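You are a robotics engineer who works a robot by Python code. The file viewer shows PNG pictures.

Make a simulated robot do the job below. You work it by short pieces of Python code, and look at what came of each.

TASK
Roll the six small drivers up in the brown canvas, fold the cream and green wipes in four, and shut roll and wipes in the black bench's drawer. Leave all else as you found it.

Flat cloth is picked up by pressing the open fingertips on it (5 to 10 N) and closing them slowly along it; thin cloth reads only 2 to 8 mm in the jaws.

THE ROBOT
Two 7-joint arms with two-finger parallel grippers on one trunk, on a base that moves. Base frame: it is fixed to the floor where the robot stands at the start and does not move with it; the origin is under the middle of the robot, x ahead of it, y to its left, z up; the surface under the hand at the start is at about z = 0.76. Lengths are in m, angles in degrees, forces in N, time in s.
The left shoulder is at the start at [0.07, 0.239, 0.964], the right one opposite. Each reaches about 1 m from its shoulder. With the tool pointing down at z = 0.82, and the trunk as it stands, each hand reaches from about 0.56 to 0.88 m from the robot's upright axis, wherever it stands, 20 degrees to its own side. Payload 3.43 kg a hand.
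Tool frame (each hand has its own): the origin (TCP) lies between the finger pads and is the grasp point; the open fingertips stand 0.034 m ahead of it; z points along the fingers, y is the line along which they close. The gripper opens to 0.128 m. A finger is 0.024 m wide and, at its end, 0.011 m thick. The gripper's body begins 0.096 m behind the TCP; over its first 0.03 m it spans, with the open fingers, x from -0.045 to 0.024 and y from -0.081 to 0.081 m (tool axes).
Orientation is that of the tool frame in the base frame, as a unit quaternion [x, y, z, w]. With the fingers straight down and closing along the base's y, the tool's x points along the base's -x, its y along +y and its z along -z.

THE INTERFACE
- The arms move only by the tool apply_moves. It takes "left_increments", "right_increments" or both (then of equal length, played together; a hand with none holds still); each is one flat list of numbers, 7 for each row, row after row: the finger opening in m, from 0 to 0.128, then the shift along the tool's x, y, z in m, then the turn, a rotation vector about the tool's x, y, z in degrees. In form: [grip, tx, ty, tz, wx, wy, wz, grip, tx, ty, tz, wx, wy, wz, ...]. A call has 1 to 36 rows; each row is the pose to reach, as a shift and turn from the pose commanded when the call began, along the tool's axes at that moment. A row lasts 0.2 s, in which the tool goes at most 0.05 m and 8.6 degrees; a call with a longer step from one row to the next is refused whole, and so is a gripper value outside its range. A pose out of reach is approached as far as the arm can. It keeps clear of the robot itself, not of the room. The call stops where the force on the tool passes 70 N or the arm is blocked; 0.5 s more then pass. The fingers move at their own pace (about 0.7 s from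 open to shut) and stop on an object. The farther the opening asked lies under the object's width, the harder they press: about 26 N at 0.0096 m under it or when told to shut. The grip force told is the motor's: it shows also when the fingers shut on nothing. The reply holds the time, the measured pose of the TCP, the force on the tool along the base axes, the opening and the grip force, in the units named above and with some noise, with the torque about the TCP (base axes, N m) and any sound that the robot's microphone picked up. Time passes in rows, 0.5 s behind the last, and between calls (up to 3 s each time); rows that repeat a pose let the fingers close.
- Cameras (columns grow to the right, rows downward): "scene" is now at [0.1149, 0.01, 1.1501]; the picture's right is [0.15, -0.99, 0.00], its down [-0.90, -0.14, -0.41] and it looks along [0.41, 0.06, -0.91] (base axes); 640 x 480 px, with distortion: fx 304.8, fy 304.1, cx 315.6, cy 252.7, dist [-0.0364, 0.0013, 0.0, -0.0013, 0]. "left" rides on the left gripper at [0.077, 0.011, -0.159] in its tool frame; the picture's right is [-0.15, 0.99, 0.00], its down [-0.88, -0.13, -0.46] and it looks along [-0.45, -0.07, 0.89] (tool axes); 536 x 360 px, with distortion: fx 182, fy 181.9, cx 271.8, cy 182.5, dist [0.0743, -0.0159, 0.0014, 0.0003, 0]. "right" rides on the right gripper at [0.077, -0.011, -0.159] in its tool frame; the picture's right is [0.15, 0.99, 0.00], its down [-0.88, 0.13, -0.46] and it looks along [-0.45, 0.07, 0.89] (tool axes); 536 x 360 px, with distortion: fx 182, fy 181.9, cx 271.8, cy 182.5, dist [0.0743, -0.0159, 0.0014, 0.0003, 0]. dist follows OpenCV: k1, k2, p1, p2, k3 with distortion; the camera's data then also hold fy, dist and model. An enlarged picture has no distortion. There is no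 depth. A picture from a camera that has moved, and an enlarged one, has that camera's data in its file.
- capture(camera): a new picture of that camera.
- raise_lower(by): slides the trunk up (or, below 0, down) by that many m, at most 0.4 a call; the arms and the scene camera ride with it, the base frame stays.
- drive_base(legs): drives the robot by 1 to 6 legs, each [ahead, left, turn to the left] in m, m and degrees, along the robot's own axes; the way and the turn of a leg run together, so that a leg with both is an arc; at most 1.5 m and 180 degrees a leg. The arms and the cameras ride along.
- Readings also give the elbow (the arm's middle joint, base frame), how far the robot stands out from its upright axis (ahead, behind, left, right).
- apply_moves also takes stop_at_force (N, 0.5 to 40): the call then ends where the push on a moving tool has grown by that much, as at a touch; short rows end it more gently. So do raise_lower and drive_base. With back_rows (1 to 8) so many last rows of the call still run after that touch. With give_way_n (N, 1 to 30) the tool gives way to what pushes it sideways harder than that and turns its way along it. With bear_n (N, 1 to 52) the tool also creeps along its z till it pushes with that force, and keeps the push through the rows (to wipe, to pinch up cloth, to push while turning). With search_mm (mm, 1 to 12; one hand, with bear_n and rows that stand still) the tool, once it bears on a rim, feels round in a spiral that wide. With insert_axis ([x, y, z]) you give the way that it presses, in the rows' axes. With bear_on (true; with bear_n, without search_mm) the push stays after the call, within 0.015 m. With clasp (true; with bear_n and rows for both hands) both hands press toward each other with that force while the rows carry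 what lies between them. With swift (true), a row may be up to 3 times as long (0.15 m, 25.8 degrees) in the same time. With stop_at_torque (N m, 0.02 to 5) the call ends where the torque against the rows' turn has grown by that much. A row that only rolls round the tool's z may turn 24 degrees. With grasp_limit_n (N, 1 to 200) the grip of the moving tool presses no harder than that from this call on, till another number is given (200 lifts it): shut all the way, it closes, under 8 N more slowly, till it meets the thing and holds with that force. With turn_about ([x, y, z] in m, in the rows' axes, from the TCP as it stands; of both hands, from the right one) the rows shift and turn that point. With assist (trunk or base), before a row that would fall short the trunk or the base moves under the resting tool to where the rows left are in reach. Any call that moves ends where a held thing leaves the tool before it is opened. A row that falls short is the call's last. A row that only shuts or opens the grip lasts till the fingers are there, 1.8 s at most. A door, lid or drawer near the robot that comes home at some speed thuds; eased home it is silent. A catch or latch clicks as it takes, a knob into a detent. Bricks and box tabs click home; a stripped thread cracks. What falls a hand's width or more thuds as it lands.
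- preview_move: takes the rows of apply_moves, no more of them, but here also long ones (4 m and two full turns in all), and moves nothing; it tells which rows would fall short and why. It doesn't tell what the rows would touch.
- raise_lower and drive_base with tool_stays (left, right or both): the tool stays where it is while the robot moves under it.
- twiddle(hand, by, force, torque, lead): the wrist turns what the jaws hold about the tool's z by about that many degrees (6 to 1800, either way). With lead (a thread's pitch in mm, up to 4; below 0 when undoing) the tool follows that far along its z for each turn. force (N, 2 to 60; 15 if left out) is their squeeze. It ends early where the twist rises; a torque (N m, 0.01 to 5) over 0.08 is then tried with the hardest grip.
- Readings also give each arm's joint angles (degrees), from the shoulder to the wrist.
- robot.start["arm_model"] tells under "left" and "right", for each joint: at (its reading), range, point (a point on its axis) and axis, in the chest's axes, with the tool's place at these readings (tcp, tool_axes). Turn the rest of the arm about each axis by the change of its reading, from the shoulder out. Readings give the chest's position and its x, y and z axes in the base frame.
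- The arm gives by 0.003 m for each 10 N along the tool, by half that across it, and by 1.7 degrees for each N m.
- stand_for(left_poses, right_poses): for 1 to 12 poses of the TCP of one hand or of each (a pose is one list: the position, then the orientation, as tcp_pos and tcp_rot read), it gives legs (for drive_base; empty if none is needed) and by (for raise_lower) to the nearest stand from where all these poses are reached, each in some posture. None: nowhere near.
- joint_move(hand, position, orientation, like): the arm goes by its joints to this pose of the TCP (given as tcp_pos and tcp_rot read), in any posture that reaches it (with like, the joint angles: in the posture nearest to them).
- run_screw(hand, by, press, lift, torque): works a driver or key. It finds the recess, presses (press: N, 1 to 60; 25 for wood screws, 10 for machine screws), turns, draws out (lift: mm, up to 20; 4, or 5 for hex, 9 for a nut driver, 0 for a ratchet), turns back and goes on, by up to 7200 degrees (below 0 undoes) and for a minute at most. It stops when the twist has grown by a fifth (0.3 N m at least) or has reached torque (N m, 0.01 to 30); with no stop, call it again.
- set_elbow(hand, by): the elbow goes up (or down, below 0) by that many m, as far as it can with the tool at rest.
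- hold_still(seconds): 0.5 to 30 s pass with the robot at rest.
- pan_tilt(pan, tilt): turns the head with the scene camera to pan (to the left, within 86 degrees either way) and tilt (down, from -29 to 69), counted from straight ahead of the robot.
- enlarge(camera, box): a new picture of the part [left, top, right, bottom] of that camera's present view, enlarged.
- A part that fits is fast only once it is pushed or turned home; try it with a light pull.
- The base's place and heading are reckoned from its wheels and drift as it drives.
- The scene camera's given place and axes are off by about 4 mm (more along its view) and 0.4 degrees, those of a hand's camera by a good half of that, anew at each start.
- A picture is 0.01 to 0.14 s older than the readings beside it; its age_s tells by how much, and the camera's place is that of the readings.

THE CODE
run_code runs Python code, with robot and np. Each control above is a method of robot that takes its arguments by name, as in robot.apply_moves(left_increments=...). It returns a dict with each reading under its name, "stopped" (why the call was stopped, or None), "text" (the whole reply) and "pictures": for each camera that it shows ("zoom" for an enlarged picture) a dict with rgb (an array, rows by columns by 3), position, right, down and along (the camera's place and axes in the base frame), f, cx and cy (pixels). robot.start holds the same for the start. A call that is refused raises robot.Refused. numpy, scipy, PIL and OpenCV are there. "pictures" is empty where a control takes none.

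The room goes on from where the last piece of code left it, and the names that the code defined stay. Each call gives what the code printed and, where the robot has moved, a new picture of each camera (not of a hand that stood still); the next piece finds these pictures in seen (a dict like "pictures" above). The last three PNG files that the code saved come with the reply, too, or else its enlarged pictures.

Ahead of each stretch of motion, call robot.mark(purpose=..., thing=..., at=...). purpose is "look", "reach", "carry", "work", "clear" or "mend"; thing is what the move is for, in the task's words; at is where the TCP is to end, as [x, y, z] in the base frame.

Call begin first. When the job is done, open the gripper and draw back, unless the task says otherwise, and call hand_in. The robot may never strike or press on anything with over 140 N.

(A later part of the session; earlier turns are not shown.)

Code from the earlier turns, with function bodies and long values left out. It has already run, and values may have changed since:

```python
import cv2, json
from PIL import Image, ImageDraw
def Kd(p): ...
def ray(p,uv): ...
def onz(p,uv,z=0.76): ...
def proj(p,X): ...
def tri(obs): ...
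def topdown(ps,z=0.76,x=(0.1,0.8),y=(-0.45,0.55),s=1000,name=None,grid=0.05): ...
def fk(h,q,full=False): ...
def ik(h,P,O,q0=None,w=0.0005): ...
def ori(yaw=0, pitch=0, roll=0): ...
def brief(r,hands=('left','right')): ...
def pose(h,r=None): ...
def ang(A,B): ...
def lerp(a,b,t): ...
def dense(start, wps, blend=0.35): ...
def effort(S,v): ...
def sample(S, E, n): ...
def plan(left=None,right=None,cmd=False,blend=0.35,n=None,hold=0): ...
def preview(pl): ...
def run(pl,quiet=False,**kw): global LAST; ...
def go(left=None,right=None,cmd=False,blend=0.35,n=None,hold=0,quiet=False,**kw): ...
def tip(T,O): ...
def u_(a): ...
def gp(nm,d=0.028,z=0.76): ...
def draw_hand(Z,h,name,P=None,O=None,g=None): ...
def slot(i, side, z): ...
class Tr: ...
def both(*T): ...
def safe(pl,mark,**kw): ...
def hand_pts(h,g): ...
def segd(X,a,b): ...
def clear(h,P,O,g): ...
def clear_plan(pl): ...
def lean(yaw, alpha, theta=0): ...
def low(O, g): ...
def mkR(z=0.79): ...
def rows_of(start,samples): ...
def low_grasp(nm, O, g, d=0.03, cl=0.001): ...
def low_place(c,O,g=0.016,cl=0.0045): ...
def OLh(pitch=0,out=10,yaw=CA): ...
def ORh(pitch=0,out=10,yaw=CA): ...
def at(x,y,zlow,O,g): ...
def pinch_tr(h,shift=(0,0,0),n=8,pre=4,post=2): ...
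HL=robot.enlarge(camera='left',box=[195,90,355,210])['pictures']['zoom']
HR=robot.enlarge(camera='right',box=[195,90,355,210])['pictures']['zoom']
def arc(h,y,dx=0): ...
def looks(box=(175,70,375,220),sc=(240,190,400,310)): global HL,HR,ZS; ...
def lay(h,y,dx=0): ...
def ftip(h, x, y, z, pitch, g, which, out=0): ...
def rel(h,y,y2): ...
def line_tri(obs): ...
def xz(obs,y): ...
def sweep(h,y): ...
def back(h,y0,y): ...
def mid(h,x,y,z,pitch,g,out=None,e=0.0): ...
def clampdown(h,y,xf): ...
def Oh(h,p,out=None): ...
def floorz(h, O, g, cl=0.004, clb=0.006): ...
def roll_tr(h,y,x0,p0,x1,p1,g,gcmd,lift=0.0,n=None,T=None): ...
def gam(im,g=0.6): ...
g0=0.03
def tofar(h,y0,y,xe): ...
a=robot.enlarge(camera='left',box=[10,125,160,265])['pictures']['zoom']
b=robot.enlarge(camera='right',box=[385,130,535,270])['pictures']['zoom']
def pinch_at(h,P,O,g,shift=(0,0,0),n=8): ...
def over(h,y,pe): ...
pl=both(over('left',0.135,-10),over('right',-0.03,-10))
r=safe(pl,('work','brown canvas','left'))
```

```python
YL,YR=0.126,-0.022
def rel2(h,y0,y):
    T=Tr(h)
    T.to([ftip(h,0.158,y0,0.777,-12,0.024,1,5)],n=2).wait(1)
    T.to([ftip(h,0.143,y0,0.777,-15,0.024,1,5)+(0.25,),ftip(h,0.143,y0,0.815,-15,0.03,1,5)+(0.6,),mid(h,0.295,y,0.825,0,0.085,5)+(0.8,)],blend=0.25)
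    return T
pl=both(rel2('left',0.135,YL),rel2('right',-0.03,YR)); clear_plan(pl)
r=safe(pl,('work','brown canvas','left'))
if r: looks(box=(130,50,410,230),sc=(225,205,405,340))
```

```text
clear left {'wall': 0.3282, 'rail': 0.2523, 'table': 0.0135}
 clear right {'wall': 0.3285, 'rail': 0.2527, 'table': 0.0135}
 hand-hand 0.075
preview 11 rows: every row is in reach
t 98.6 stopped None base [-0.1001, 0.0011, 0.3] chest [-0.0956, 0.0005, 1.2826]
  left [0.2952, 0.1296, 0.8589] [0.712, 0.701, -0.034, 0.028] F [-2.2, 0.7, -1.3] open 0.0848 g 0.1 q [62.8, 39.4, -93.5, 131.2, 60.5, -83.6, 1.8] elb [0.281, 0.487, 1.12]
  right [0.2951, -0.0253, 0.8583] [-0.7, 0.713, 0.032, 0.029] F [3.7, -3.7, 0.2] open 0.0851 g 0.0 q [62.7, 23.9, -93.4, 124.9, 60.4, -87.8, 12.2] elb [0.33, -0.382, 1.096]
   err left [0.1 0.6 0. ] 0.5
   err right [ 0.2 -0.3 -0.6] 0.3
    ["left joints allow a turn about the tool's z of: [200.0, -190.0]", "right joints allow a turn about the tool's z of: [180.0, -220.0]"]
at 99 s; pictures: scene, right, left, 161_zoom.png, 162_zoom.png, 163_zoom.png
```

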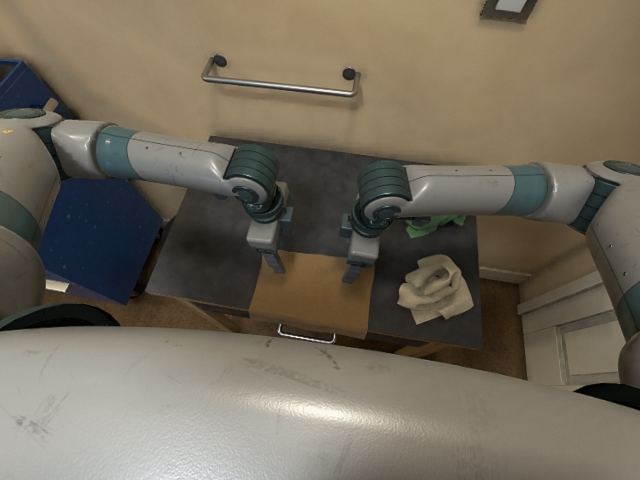

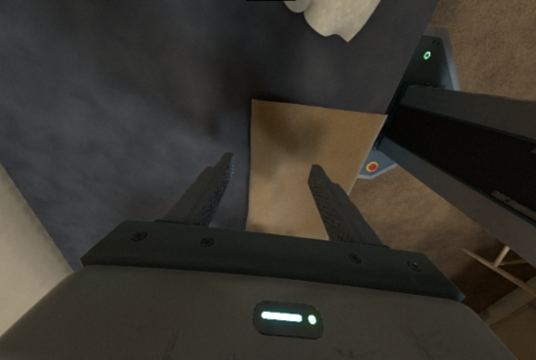

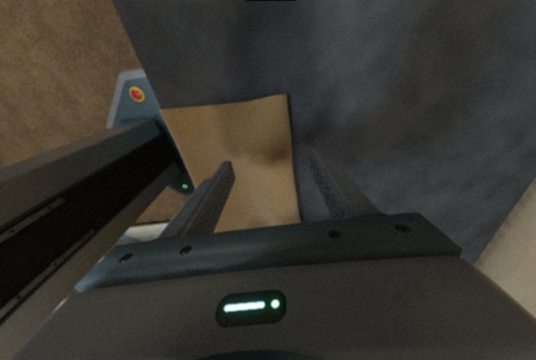

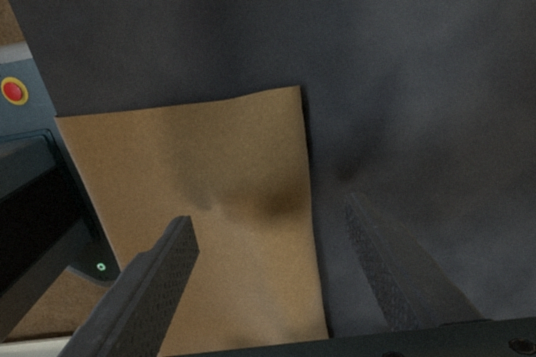

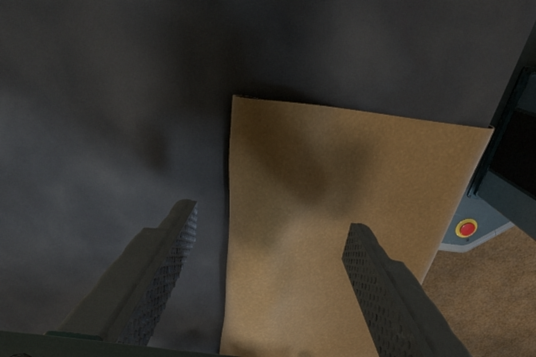

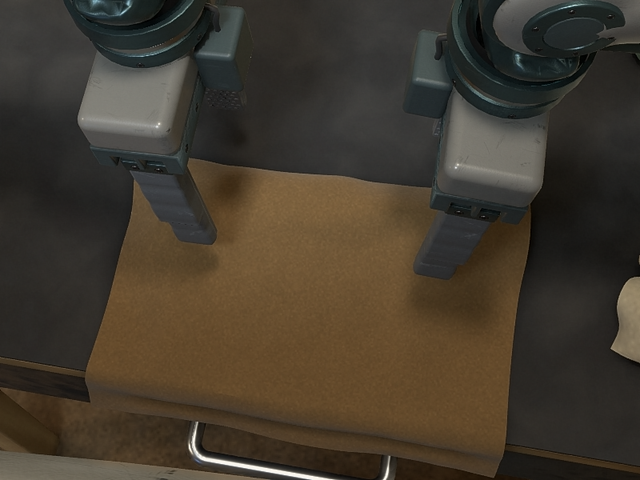

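```python
fl=onz(HL,[(306,140),(310,190),(318,280)],0.772); fr=onz(HR,[(230,150),(229,200),(225,290)],0.772); print(fl,fr,onz(ZS,[(200,161),(340,176),(425,187)],0.775))
OUT=5
def grasp_roll(h,y,xr,xf,pitch=0,zr=0.7655,gend=0.0,n=9,xc=None):
    T=Tr(h); g=(xf-xr)/np.cos(np.radians(pitch)); zl=zr+0.012*np.sin(np.radians(OUT))+0.011*np.sin(np.radians(max(pitch,0)))
    T.to([ftip(h,xr,y,zl+0.03,pitch,g,-1,OUT)+(0.6,),ftip(h,xr,y,zl,pitch,g,-1,OUT)+(0.25,)])
    return T
```

```text
[[0.3238 0.1568 0.772 ]
 [0.3228 0.1225 0.772 ]
 [0.3211 0.045  0.772 ]] [[ 0.3264 -0.0478  0.772 ]
 [ 0.3247 -0.0129  0.772 ]
 [ 0.3225  0.0663  0.772 ]] [[ 0.3182  0.1454  0.775 ]
 [ 0.3221  0.0453  0.775 ]
 [ 0.323  -0.0151  0.775 ]]
at 99 s; pictures: none, as the robot has not moved
```

```python
def gr(h,y,xr,xf,xc):
    T=grasp_roll(h,y,xr,xf,0,0.7635); P,O,g=T.cur
    P2=P.copy(); P2[0]=xc
    return T.wait(1).to([(P2,O,0.0)],n=10).wait(4)
pl=both(gr('left',YL,0.254,0.330,0.294),gr('right',YR,0.258,0.333,0.297)); clear_plan(pl)
r=safe(pl,('reach','roll','left'),grasp_limit_n=6)
if r: looks(box=(160,60,380,225),sc=(225,205,405,340))
```

```text
clear left {'wall': 0.329, 'rail': 0.2531, 'table': 0.0035}
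 clear right {'wall': 0.3264, 'rail': 0.2521, 'table': 0.0035}
 hand-hand 0.075
preview 20 rows: every row is in reach
t 114.3 stopped None base [-0.1001, 0.0011, 0.3] chest [-0.096, 0.0005, 1.2826]
  left [0.2947, 0.1285, 0.798] [0.715, 0.698, -0.03, 0.032] F [-3.0, 2.1, -0.9] open 0.0338 g 4.6 q [57.4, 38.5, -96.3, 125.5, 53.3, -79.2, -1.1] elb [0.266, 0.482, 1.088]
  right [0.2972, -0.0258, 0.7987] [-0.697, 0.716, 0.028, 0.029] F [3.9, -5.3, 1.3] open 0.0335 g 4.6 q [58.0, 23.8, -96.4, 119.1, 54.1, -83.6, 9.3] elb [0.312, -0.382, 1.065]
   err left [ 0.7  0.3 -0.4] 0.3
   err right [ 0.2 -0.1  0.3] 0.6
    ["left joints allow a turn about the tool's z of: [200.0, -210.0]", "right joints allow a turn about the tool's z of: [190.0, -210.0]"]
at 114 s; pictures: scene, right, left, 167_zoom.png, 168_zoom.png, 169_zoom.png
```

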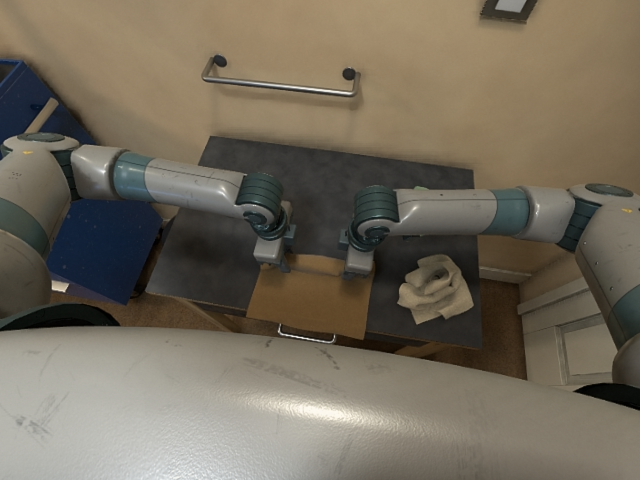

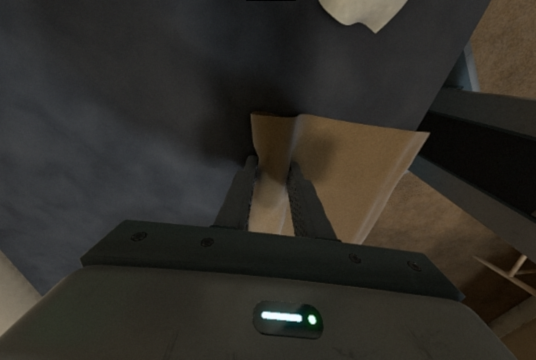

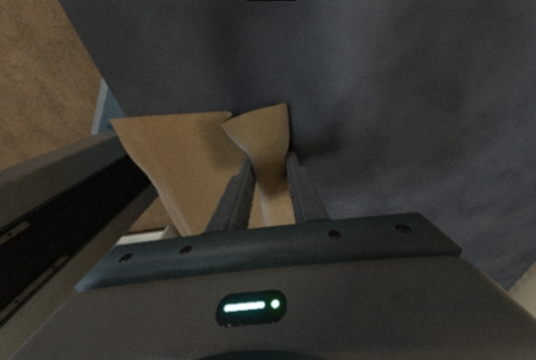

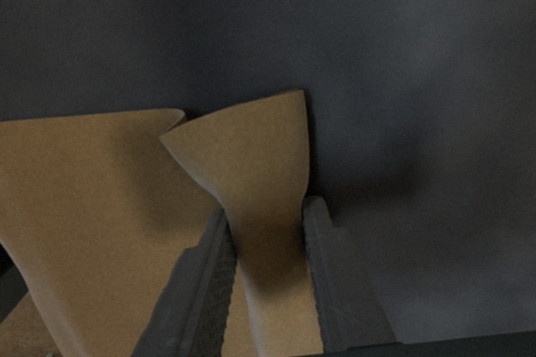

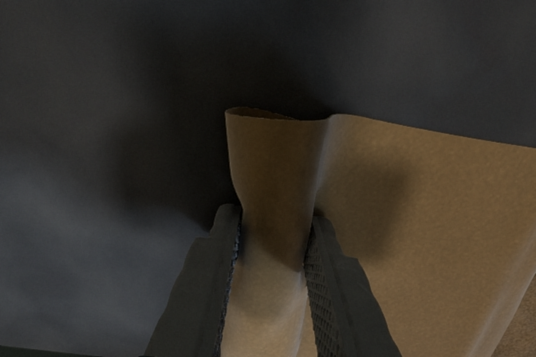

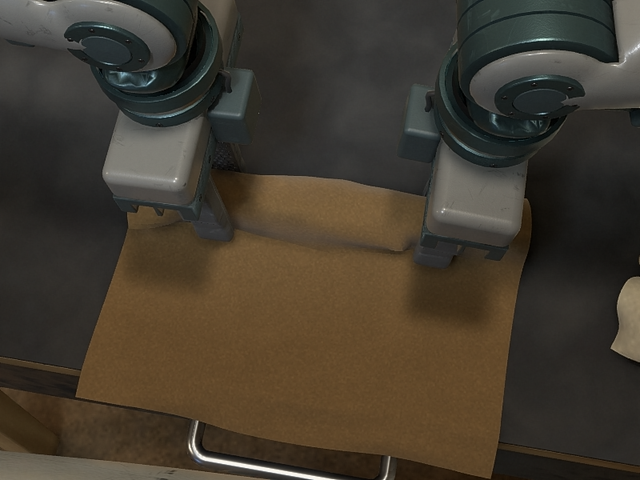

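```python
def up(h):
    P,O=pose(h); return Tr(h).wait(1).to([(P+[0.01,0,0.03],O,0.0,0.25)])
r=safe(both(up('left'),up('right')),('work','roll','left'),grasp_limit_n=10)
if r: looks(box=(160,60,380,225),sc=(225,205,405,340))
```

```text
preview 4 rows: every row is in reach
t 117.2 stopped None base [-0.1001, 0.0011, 0.3] chest [-0.0955, 0.0005, 1.2826]
  left [0.3051, 0.1284, 0.8282] [0.715, 0.698, -0.031, 0.032] F [-2.1, 1.3, -1.7] open 0.0022 g 10.9 q [60.2, 38.9, -94.3, 127.2, 57.3, -81.1, -1.2] elb [0.274, 0.484, 1.105]
  right [0.307, -0.025, 0.8284] [-0.698, 0.715, 0.03, 0.031] F [3.3, -4.2, -0.8] open 0.0197 g 9.3 q [60.5, 24.0, -94.3, 120.8, 57.5, -85.3, 9.4] elb [0.321, -0.383, 1.081]
   err left [ 0.4 -0.1  0.2] 0.1
   err right [-0.2  0.8 -0.3] 0.4
    ["left joints allow a turn about the tool's z of: [200.0, -200.0]", "right joints allow a turn about the tool's z of: [190.0, -210.0]"]
at 117 s; pictures: scene, right, left, 173_zoom.png, 174_zoom.png, 175_zoom.png
```

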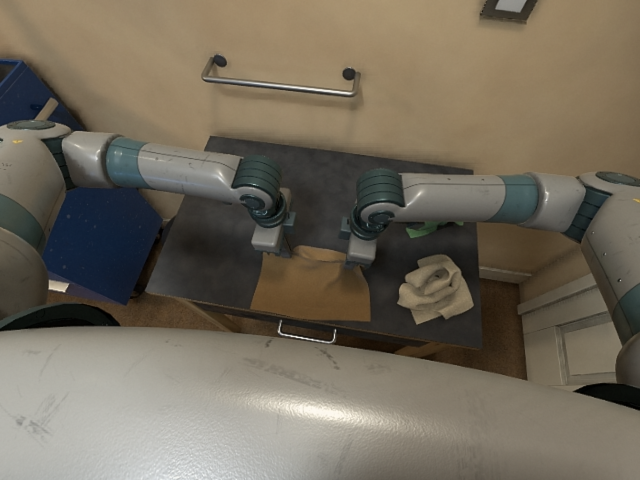

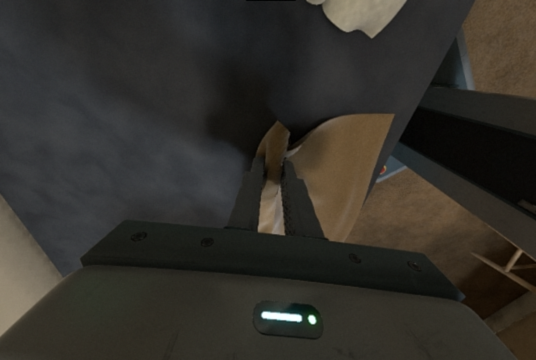

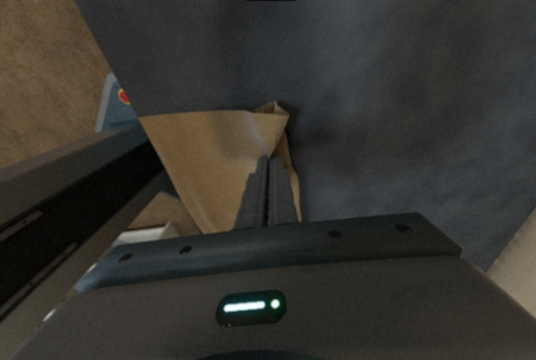

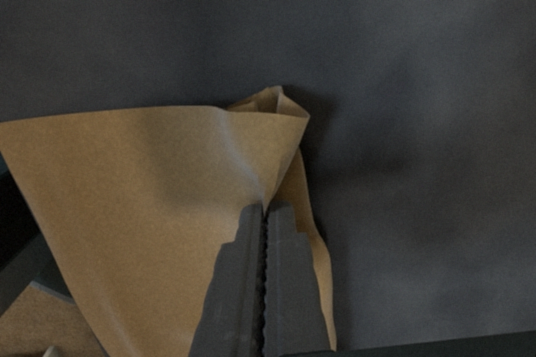

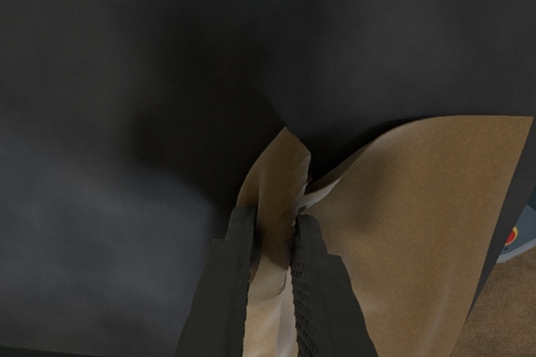

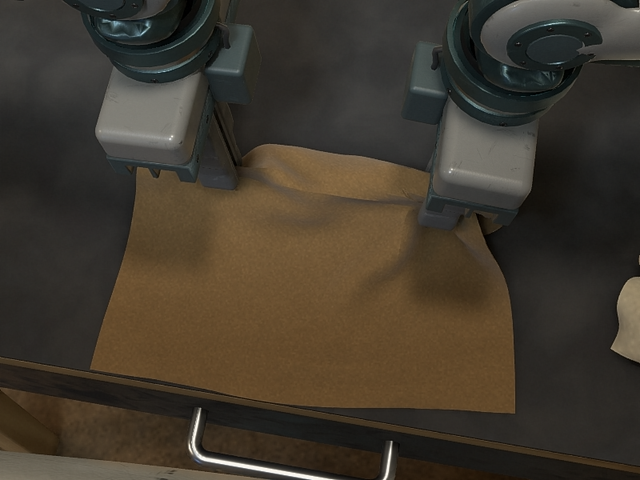

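```python
print('front wall left',onz(HL,[(318,220),(330,280),(335,345)],0.772))
Pr,Or=pose('right'); Pl,Ol=pose('left')
Rr=Tr('right').to([(Pr+[-0.004,0,-0.028],Or,0.0,0.25)])
L=Tr('left').to([(Pl+[-0.012,0,-0.005],Ol,0.0,0.25)],n=3).to([mid('left',0.295,0.122,0.80,0,0.08,5)],n=3)
r=safe(both(L,Rr),('mend','roll','left'))
if r: looks(box=(160,60,380,225),sc=(225,205,405,340))
```

```text
front wall left [[0.331  0.1131 0.772 ]
 [0.3339 0.0702 0.772 ]
 [0.3323 0.0143 0.772 ]]
preview 6 rows: every row is in reach
t 121.0 stopped None base [-0.1001, 0.0011, 0.3] chest [-0.0975, 0.0001, 1.2823]
  left [0.2945, 0.1241, 0.8335] [0.713, 0.7, -0.029, 0.032] F [-1.6, 1.0, -1.8] open 0.0794 g 0.1 q [60.0, 38.3, -94.2, 128.9, 56.8, -82.6, 1.1] elb [0.276, 0.48, 1.102]
  right [0.3058, -0.0254, 0.8103] [-0.698, 0.715, 0.021, 0.04] F [5.5, -7.2, 26.1] open 0.0181 g 9.0 q [59.6, 23.8, -96.4, 119.8, 54.1, -83.7, 9.8] elb [0.318, -0.382, 1.074]
   err left [-0.6 -0.9 -0.4] 0.3
   err right [ 2.8 -0.4  9.9] 1.5
    ["left joints allow a turn about the tool's z of: [200.0, -200.0]", "right joints allow a turn about the tool's z of: [190.0, -210.0]", 'heard: thud, thud, thud, thud']
at 121 s; pictures: scene, right, left, 179_zoom.png, 180_zoom.png, 181_zoom.png
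```

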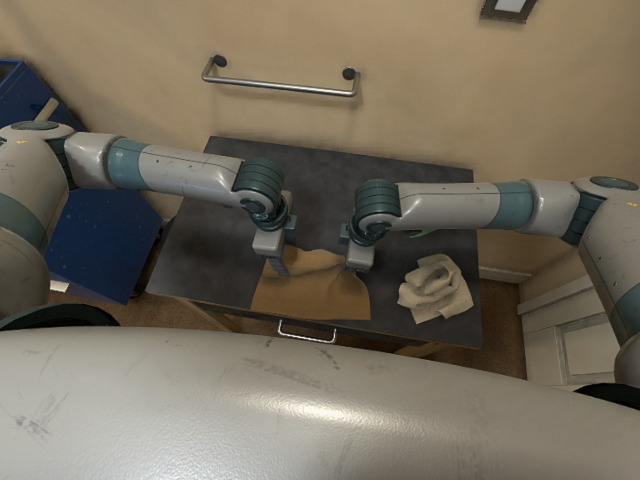

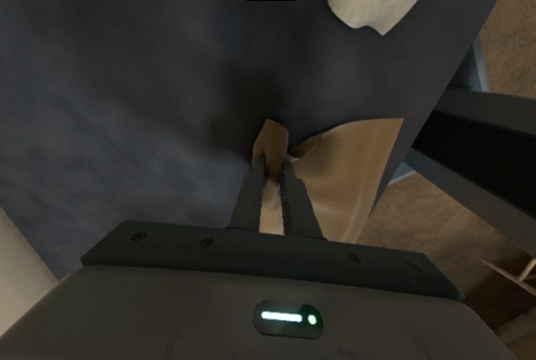

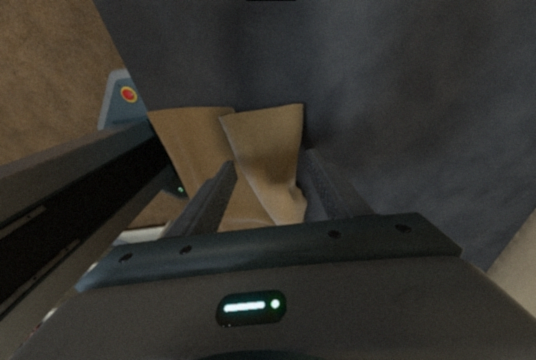

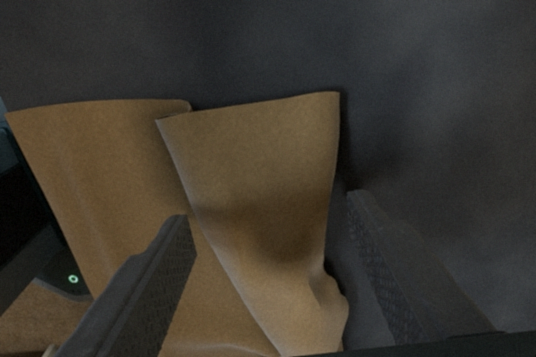

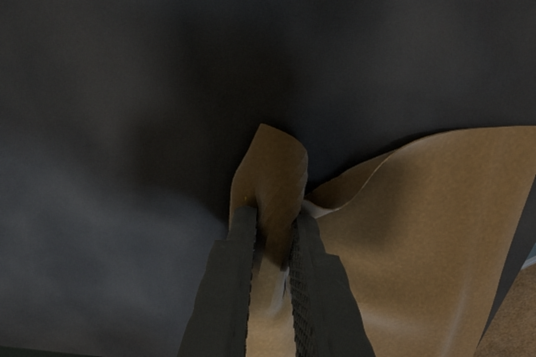

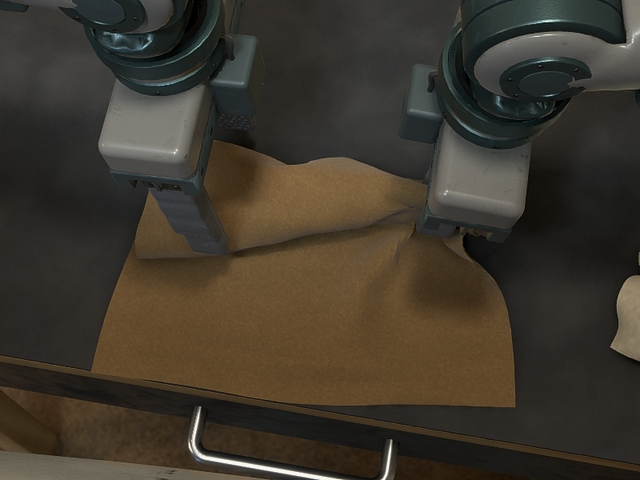

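```python
Pr,Or=pose('right')
Rr=Tr('right').to([(Pr+[0,0,0.012],Or,0.0)],n=1).to([(Pr+[-0.002,0,0.012],Or,0.045)],n=2).wait(1).to([mid('right',0.30,-0.05,0.825,0,0.08,10)+(0.6,),mid('right',0.30,-0.10,0.835,0,0.08,20)])
L=Tr('left').wait(4).to([mid('left',0.30,0.21,0.835,0,0.08,20)])
r=safe(both(L,Rr),('mend','roll','right'))
if r: looks(box=(160,80,380,245),sc=(235,215,395,335))
```

```text
preview 8 rows: every row is in reach
t 128.1 stopped None base [-0.1001, 0.0011, 0.3] chest [-0.0963, 0.0004, 1.2826]
  left [0.2998, 0.2222, 0.8671] [0.703, 0.69, -0.123, 0.12] F [-2.1, 1.0, -2.0] open 0.0794 g 0.1 q [60.3, 62.2, -90.7, 131.0, 68.7, -60.6, -22.1] elb [0.167, 0.604, 1.169]
  right [0.2987, -0.1122, 0.857] [-0.69, 0.703, 0.129, 0.113] F [4.1, -4.4, -0.2] open 0.0802 g 0.1 q [58.7, 45.9, -90.3, 130.3, 61.4, -67.3, -4.2] elb [0.245, -0.524, 1.116]
   err left [-0.4  0.6  0.2] 0.2
   err right [-1.1 -0.6 -9.9] 1.5
    ["left joints allow a turn about the tool's z of: [150.0, -200.0]", "right joints allow a turn about the tool's z of: [210.0, -200.0]"]
at 128 s; pictures: scene, right, left, 185_zoom.png, 186_zoom.png, 187_zoom.png
```

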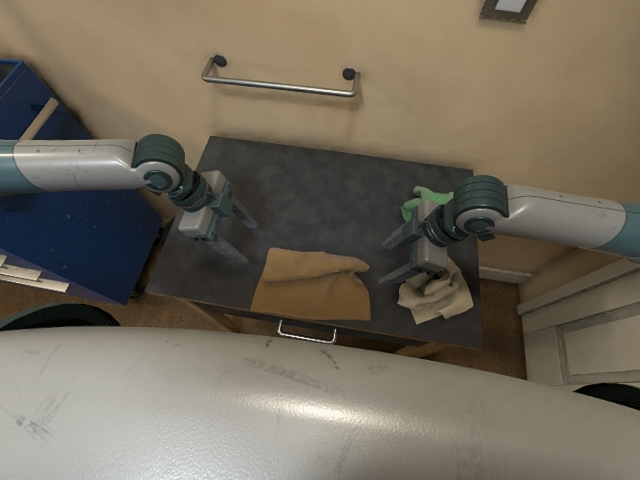

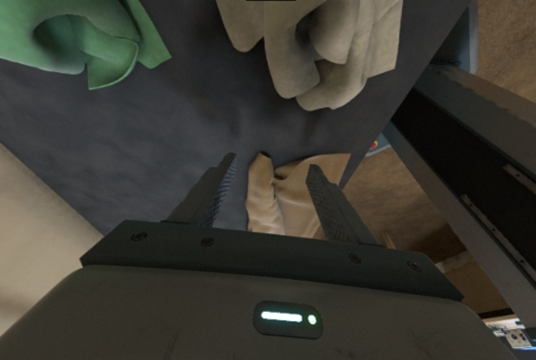

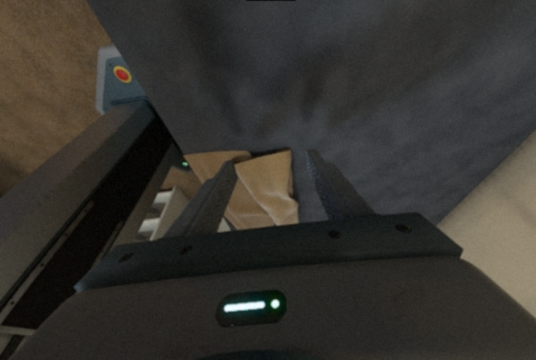

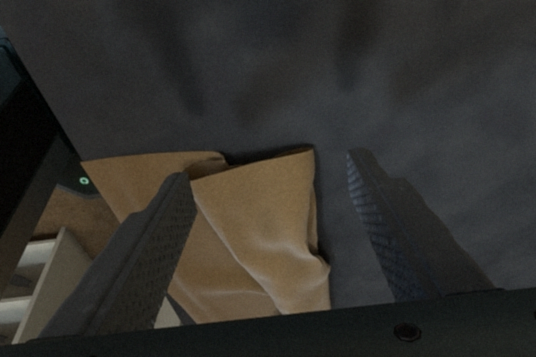

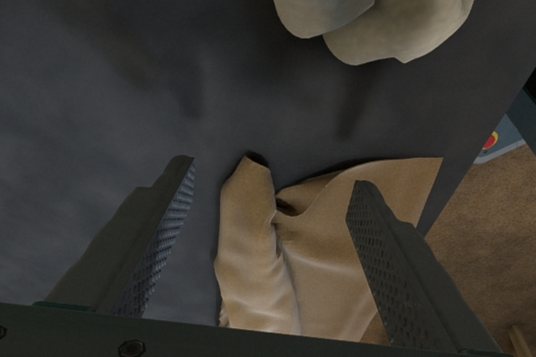

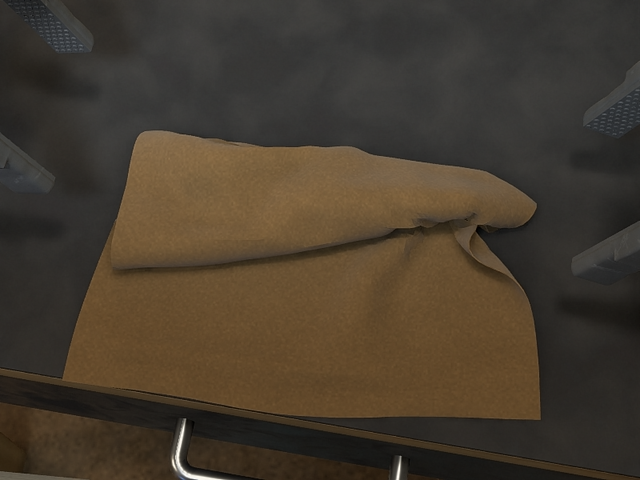

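```python
a=robot.enlarge(camera='scene',box=[315,245,385,298])['pictures']['zoom']; b=robot.enlarge(camera='right',box=[235,140,335,240])['pictures']['zoom']; c=robot.enlarge(camera='left',box=[215,135,315,235])['pictures']['zoom']
Image.fromarray(gam(a['rgb'])).save('a.png'); Image.fromarray(gam(b['rgb'])).save('b.png'); Image.fromarray(gam(c['rgb'])).save('c.png')
```

```text
at 128 s; pictures: a.png, b.png, c.png
```

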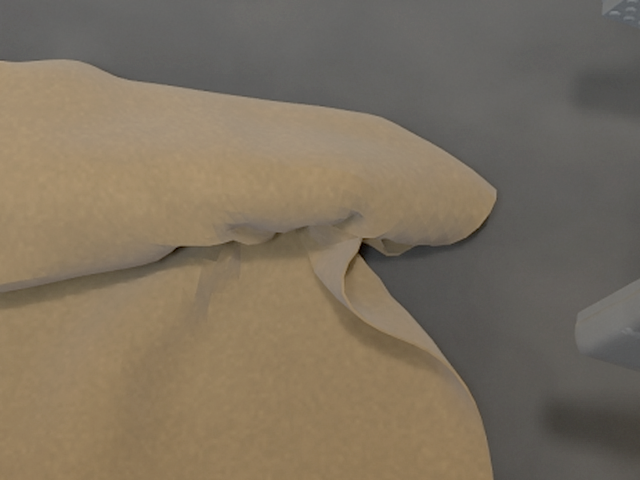

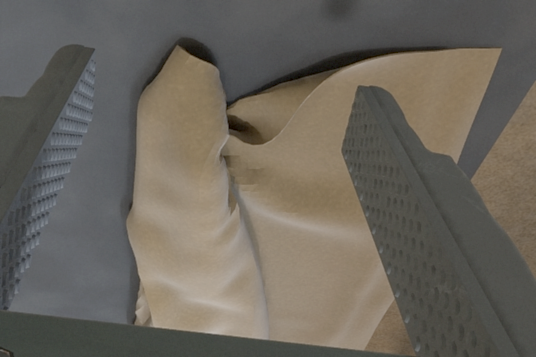

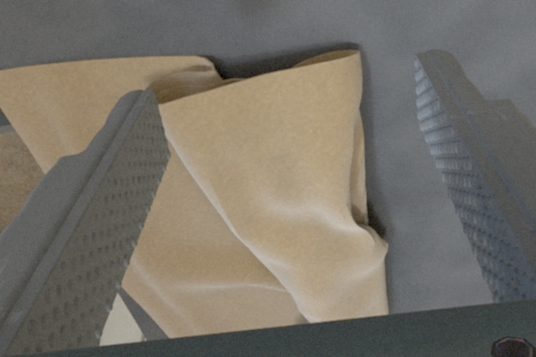

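```python
E=onz(ZS,[(63,379),(170,394),(290,414),(440,418),(540,420)],0.762); print(E)
print('front',onz(ZS,[(140,132),(240,143),(350,147),(488,171),(537,207)],0.772))
g0=0.03
def edge_pose(h,x,y,yaw,g,z=0.7632,pitch=0):
    O=(OLh if h=='left' else ORh)(pitch,0,yaw); return (tip([x,y,z],O),O,g)
pL=edge_pose('left',0.188,0.135,2,g0); pR=edge_pose('right',0.201,-0.035,7,g0)
L=Tr('left').to([(pL[0]+[0.01,0.01,0.05],pL[1],g0),pL+(0.5,)]); Rr=Tr('right').to([(pR[0]+[0.01,-0.01,0.05],pR[1],g0),pR+(0.5,)])
pl=both(L,Rr); clear_plan(pl); p=preview(pl)
```

```text
[[ 0.1606  0.1878  0.762 ]
 [ 0.1617  0.1235  0.762 ]
 [ 0.161   0.0519  0.762 ]
 [ 0.1723 -0.0349  0.762 ]
 [ 0.1801 -0.0926  0.762 ]]
front [[ 0.3211  0.1754  0.772 ]
 [ 0.3234  0.1111  0.772 ]
 [ 0.3314  0.0418  0.772 ]
 [ 0.3285 -0.0462  0.772 ]
 [ 0.309  -0.0786  0.772 ]]
 clear left {'wall': 0.3432, 'rail': 0.2672, 'table': 0.0032}
 clear right {'wall': 0.3395, 'rail': 0.2844, 'table': 0.0032}
 hand-hand 0.05
preview 6 rows: every row is in reach
at 128 s; pictures: scene
```

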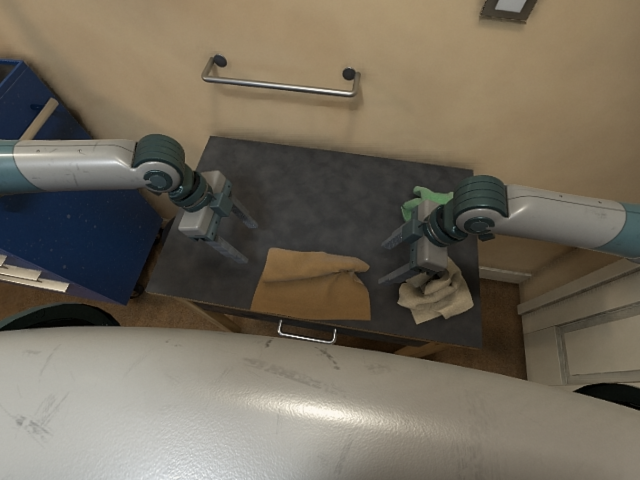

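```python
pL=edge_pose('left',0.186,0.135,0,g0); pR=edge_pose('right',0.196,-0.035,5,g0)
L=Tr('left').to([(pL[0]+[0.01,0.01,0.05],pL[1],g0),pL+(0.5,)]); Rr=Tr('right').to([(pR[0]+[0.01,-0.01,0.05],pR[1],g0),pR+(0.5,)])
robot.mark(purpose='mend',thing='brown canvas',at=list(map(float,pL[0])))
r=run(both(L,Rr),grasp_limit_n=200,quiet=True)
r=run(both(pinch_tr('left',(0.008,0,0),pre=3),pinch_tr('right',(0.008,0,0),pre=3)),bear_n=7)
def fwd(h,y):
    pts=[(0.205,0.80),(0.25,0.865),(0.34,0.905),(0.44,0.87),(0.50,0.795)]
    return Tr(h).to([mid(h,x,y,z,0,0,0)+(0.6,) for x,z in pts],blend=0.5)
if min(r['left_opening'],r['right_opening'])>0.001:
    pl=both(fwd('left',0.135),fwd('right',-0.035)); clear_plan(pl)
    r=safe(pl,('mend','brown canvas','left'))
    a=robot.enlarge(camera='left',box=[0,110,200,280])['pictures']['zoom']; b=robot.enlarge(camera='right',box=[345,120,535,290])['pictures']['zoom']; ZS=robot.enlarge(camera='scene',box=[235,200,395,320])['pictures']['zoom']
```

```text
t 134.1 stopped None base [-0.1002, 0.0011, 0.3] chest [-0.0983, 0.0004, 1.2828]
  left [0.1921, 0.1349, 0.7954] [0.706, 0.708, -0.003, -0.002] F [-5.9, 1.0, 6.2] open 0.0019 g 19.9 q [50.5, 36.4, -100.5, 137.0, 43.9, -91.3, 13.1] elb [0.246, 0.468, 1.047]
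  right [0.2015, -0.034, 0.7954] [0.738, -0.675, -0.003, -0.001] F [-0.4, -2.7, 7.0] open 0.0019 g 15.5 q [54.3, 20.4, -102.7, 129.0, 48.4, -92.6, 16.4] elb [0.301, -0.358, 1.037]
   err left [-2.4 -0.4 -2.4] 0.4
   err right [-2.7  0.2 -1.1] 0.5
    ["left joints allow a turn about the tool's z of: [220.0, -190.0]", "right joints allow a turn about the tool's z of: [180.0, -230.0]"]
 clear left {'wall': 0.1236, 'rail': 0.0513, 'table': 0.0156}
 clear right {'wall': 0.1232, 'rail': 0.0516, 'table': 0.0162}
 hand-hand 0.05
preview 16 rows: every row is in reach
t 138.0 stopped None base [-0.1001, 0.0011, 0.3] chest [-0.0944, 0.0005, 1.2837]
  left [0.5023, 0.1347, 0.828] [0.714, 0.7, -0.001, 0.004] F [-1.6, -0.6, -1.4] open 0.0019 g 19.8 q [66.0, 29.3, -87.4, 92.6, 68.3, -81.3, -26.8] elb [0.325, 0.421, 1.1269]
  right [0.5028, -0.0361, 0.8283] [-0.7, 0.714, -0.002, 0.001] F [3.4, -1.6, 0.3] open 0.0019 g 15.9 q [66.4, 17.8, -88.0, 86.6, 67.2, -83.5, -18.9] elb [0.354, -0.338, 1.117]
   err left [ 2.3 -0.3 -1. ] 0.5
   err right [ 2.8 -1.1 -0.7] 0.3
    ["left joints allow a turn about the tool's z of: [150.0, -230.0]", "right joints allow a turn about the tool's z of: [220.0, -150.0]"]
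at 138 s; pictures: scene, right, left, 198_zoom.png, 199_zoom.png, 200_zoom.png
```

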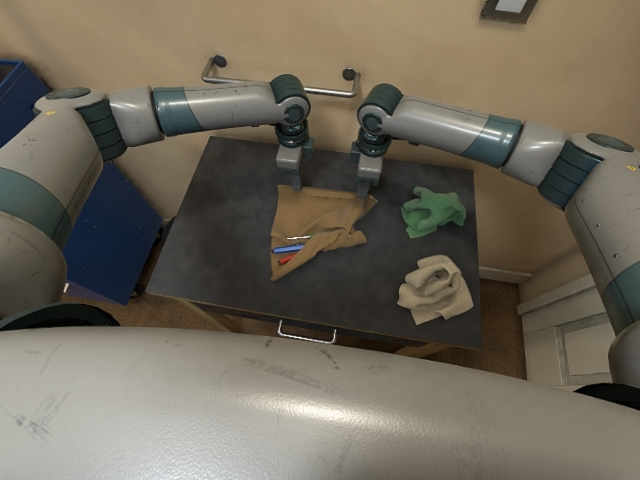

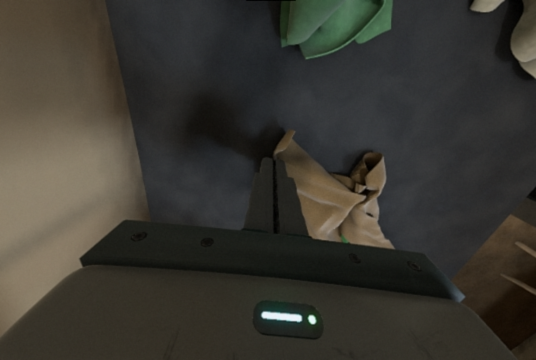

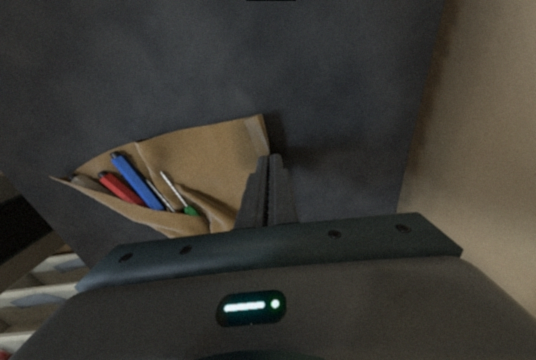

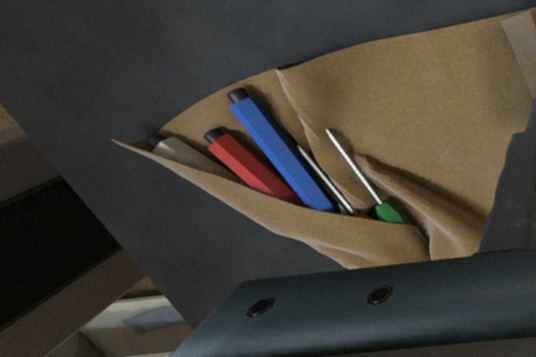

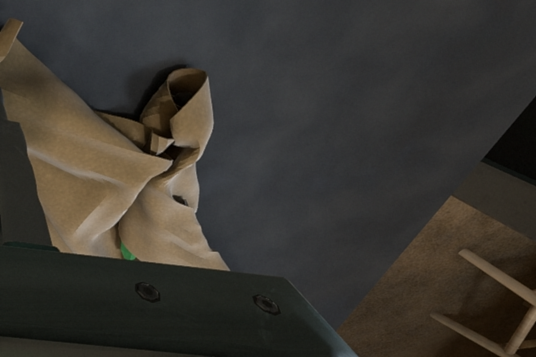

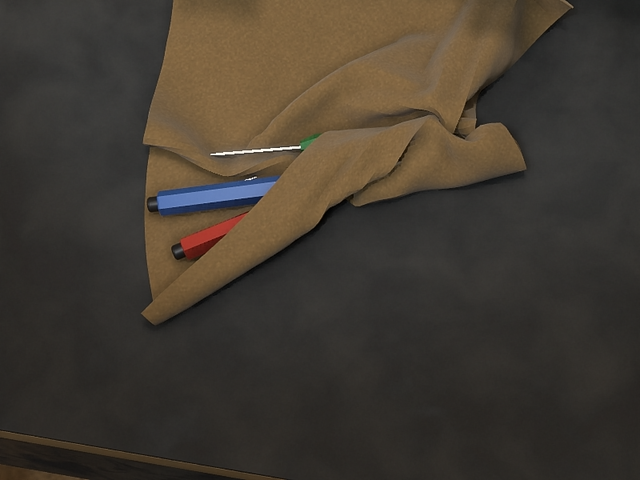

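```python
a=robot.enlarge(camera='scene',box=[310,210,375,259])['pictures']['zoom']; b=robot.enlarge(camera='right',box=[325,145,405,245])['pictures']['zoom']
Image.fromarray(gam(a['rgb'])).save('a.png'); Image.fromarray(cv2.resize(gam(b['rgb']),None,fx=2,fy=2,interpolation=cv2.INTER_CUBIC)).save('b.png')
topdown(ZS,z=0.768,x=(0.22,0.48),y=(-0.12,0.2),s=2500,name='c.png',grid=0.02)
```

```text
at 141 s; pictures: a.png, b.png, c.png
```

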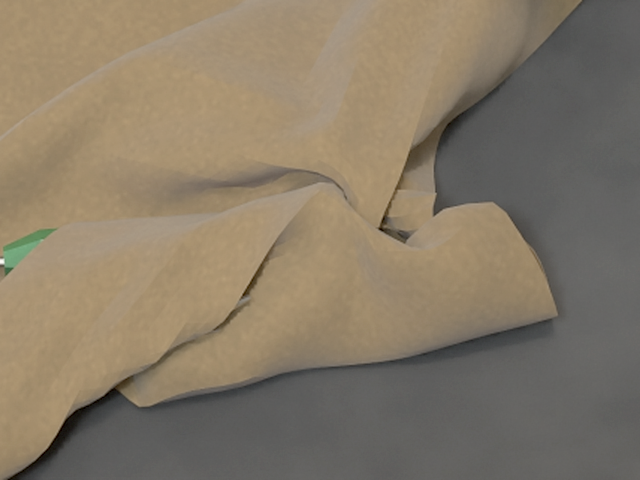

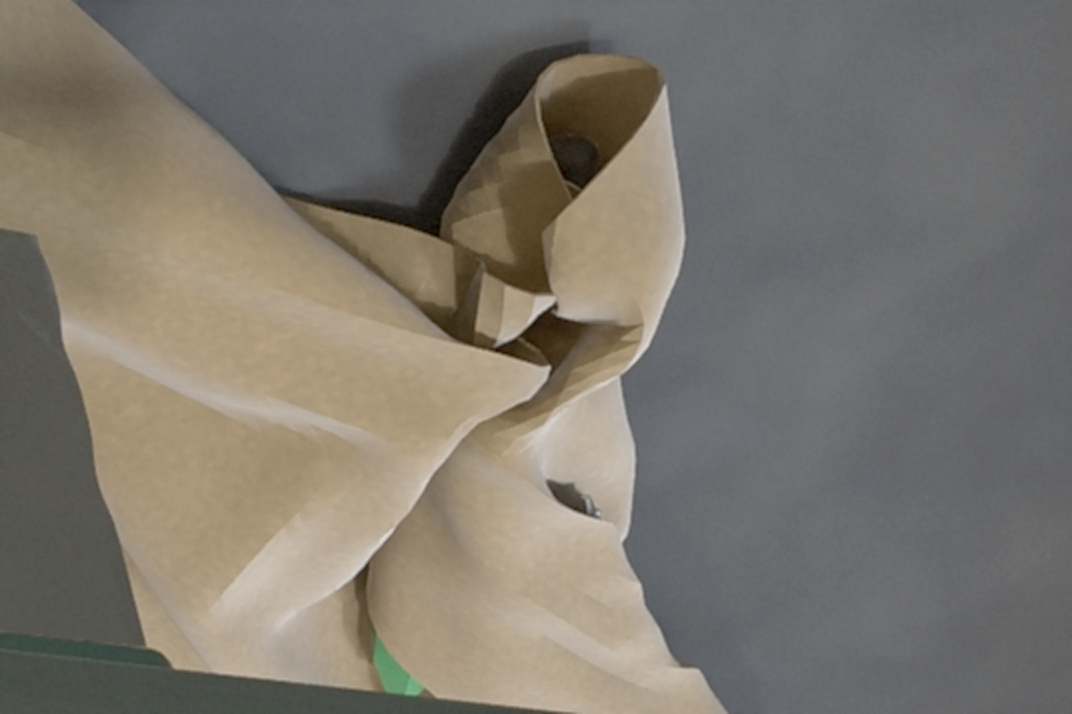

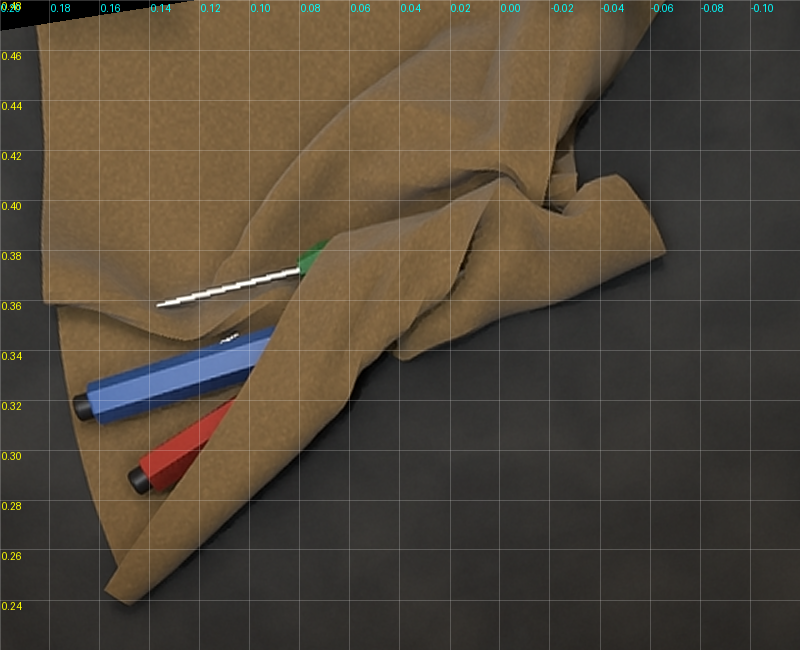

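```python
HL=robot.enlarge(camera='left',box=[50,135,210,255])['pictures']['zoom']; ZS=robot.enlarge(camera='scene',box=[260,222,340,282])['pictures']['zoom']
Image.fromarray(gam(HL['rgb'])).save('a.png'); Image.fromarray(gam(ZS['rgb'])).save('b.png')
```

```text
at 144 s; pictures: a.png, b.png
```

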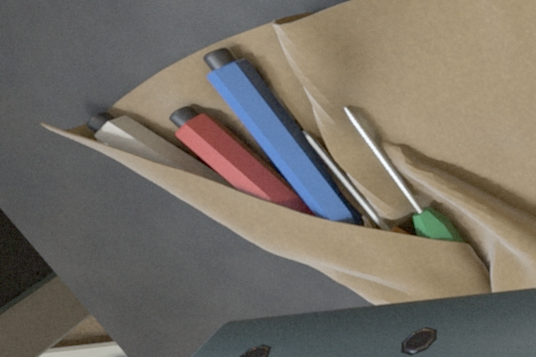

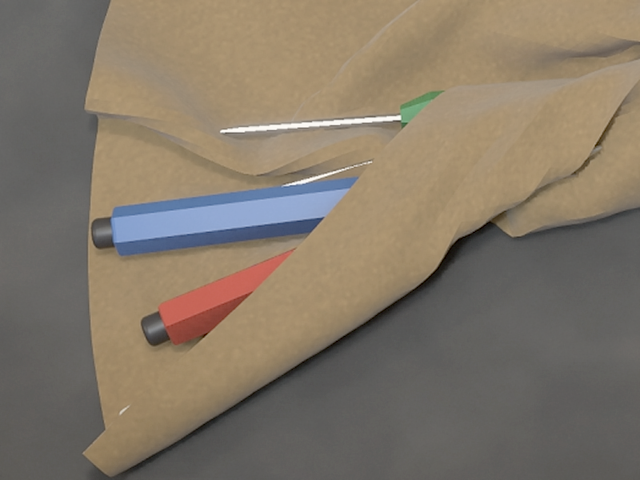

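```python
for nm,a,b in [('blue cap',(217,57),(95,232)),('red cap',(181,115),(147,330)),('green tip',(346,107),(220,131)),('green front',(420,211),(402,117))]:
    print(nm,tri([(HL,a),(ZS,b)]))
def line3(obs,ys):
    return [np.r_[xz(obs,y)[0],y,xz(obs,y)[1]].round(4) for y in ys]
print('blue',line3([(HL,[(217,57),(335,210)]),(ZS,[(95,232),(330,204)])],(0.17,0.14,0.10)))
print('red',line3([(HL,[(181,115),(268,188)]),(ZS,[(147,330),(270,280)])],(0.15,0.12,0.10)))
print('white',onz(HL,[(97,122),(150,152),(200,178)],0.768))
print('flap corner',tri([(HL,(42,124)),(ZS,(112,476))]))
```

```text
blue cap (array([0.3175, 0.1698, 0.7668]), array([0.0002, 0.0002]))
red cap (array([0.2872, 0.1473, 0.7659]), array([0.0004, 0.0004]))
green tip (array([0.3594, 0.1384, 0.7654]), array([0.0006, 0.0006]))
green front (array([0.3721, 0.0812, 0.7673]), array([0.0014, 0.0014]))
blue [array([0.3174, 0.17  , 0.7667]), array([0.325 , 0.14  , 0.7693]), array([0.3352, 0.1   , 0.7726])]
red [array([0.2855, 0.15  , 0.7655]), array([0.3031, 0.12  , 0.7692]), array([0.3149, 0.1   , 0.7716])]
white [[0.2514 0.1513 0.768 ]
 [0.2651 0.1338 0.768 ]
 [0.2795 0.1176 0.768 ]]
flap corner (array([0.2353, 0.1511, 0.7725]), array([0.0049, 0.0049]))
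at 144 s; pictures: none, as the robot has not moved
```

```python
def take(T,butt,hd,d=0.02,g=0.03,zt=0.7638,yaw=None,above=0.05):
    O=ori(hd if yaw is None else yaw); c=np.array([butt[0],butt[1],zt])+u_(hd)*d; P=tip(c,O)
    T.to([(P+[0,0,above],O,g),(P,O,g,0.45)]); return P,O
P,O=pose('left')
L=Tr('left').to([(P,O,0.03)],n=2).to([(P+[0.004,0.004,0.03],O,0.03)],n=1)
Pb,Ob=take(L,(0.3175,0.170),-75.7)
L.to([(Pb,Ob,0)],n=1).wait(1)
robot.mark(purpose='mend',thing='blue driver',at=list(map(float,Pb)))
r=run(both(L),grasp_limit_n=14)
if r['left_opening']>0.01:
    L=Tr('left').to([(Pb-u_(-75.7)*0.06+[0,0,0.002],Ob,0,0.35)])
    r=run(both(L))
ZS=robot.enlarge(camera='scene',box=[225,190,395,318])['pictures']['zoom']
```

```text
t 148.3 stopped None base [-0.1001, 0.0011, 0.3] chest [-0.095, 0.0006, 1.2829]
  left [0.322, 0.1513, 0.7971] [0.613, 0.79, 0.002, -0.001] F [-1.1, 0.8, -1.2] open 0.0146 g 13.9 q [56.0, 38.3, -91.9, 121.8, 54.8, -85.2, 9.7] elb [0.264, 0.48, 1.083]
   err left [-0.4  0.7 -0.7] 0.3
    ["left joints allow a turn about the tool's z of: [210.0, -190.0]"]
t 149.9 stopped None base [-0.1001, 0.0011, 0.3] chest [-0.095, 0.0009, 1.2829]
  left [0.3083, 0.2082, 0.7999] [0.613, 0.79, 0.002, -0.001] F [-0.9, 0.1, -2.0] open 0.0146 g 13.4 q [55.3, 46.8, -92.0, 125.6, 54.2, -82.5, 5.9] elb [0.229, 0.5299, 1.1021]
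   err left [ 0.7 -0.6  0.1] 0.3
    ["left joints allow a turn about the tool's z of: [200.0, -200.0]"]
at 150 s; pictures: scene, left, 208_zoom.png
```

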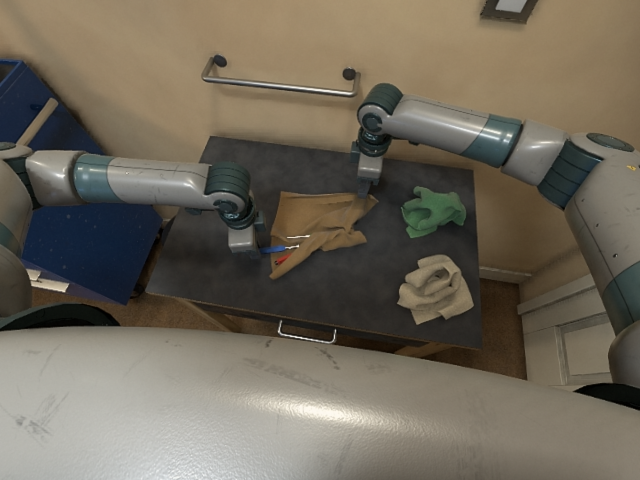

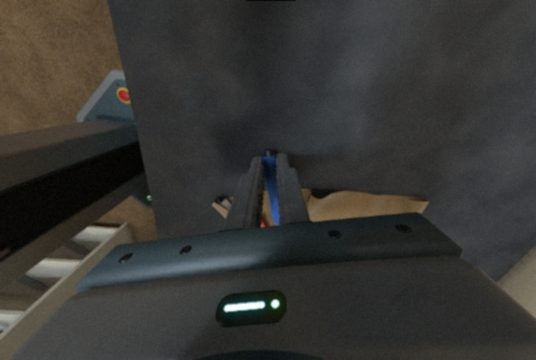

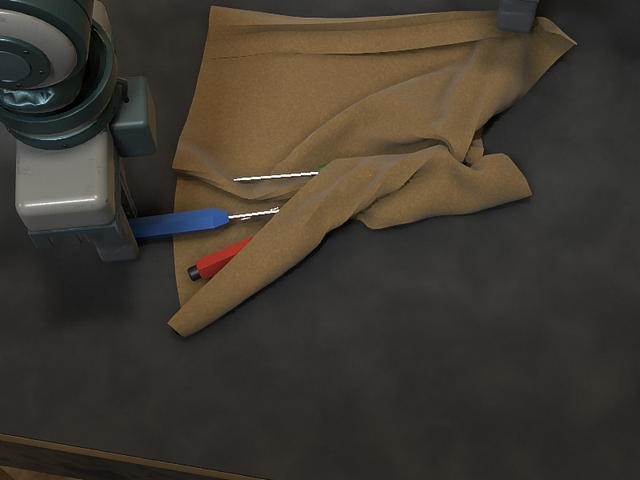

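```python
PARK={}
def park(T,nm,x,hd_out,P,O,pull=0.05,ybutt=0.39,d=0.02,zt=0.7625):
    Op=ori(-91.1); Pp=tip([x,ybutt-d,zt],Op); PARK[nm]=((x,ybutt),-91.1)
    T.to([(P-u_(hd_out)*pull+[0,0,0.008],O,0,0.6),(Pp+[0,-0.01,0.03],Op,0),(Pp,Op,0,0.4)])
    T.to([(Pp,Op,0.028)],n=2).to([(Pp+[0,0,0.035],Op,0.03,0.8)],n=1); return T
P,O=pose('left')
L=park(Tr('left'),'blue',0.40,-75.7,P,O)
Orr=ori(-59.5); L.to([(tip(np.array([0.287,0.1475,0.805])+u_(-59.5)*0.016,Orr),Orr,0.028)])
r=safe(both(L),('mend','blue driver','left'))
HL=robot.enlarge(camera='left',box=[190,100,350,220])['pictures']['zoom']; ZS=robot.enlarge(camera='scene',box=[260,200,390,298])['pictures']['zoom']
```

```text
preview 18 rows: every row is in reach
t 154.0 stopped None base [-0.1001, 0.0011, 0.3] chest [-0.095, 0.0005, 1.282]
  left [0.2946, 0.1341, 0.84] [0.499, 0.867, 0.0, 0.001] F [-1.2, 1.2, -1.0] open 0.0286 g 0.1 q [56.4, 36.9, -88.7, 129.4, 56.9, -92.2, 31.6] elb [0.271, 0.471, 1.083]
   err left [-0.5  0.4  1. ] 0.4
    ["left joints allow a turn about the tool's z of: [230.0, -160.0]"]
at 154 s; pictures: scene, left, 212_zoom.png, 213_zoom.png
```

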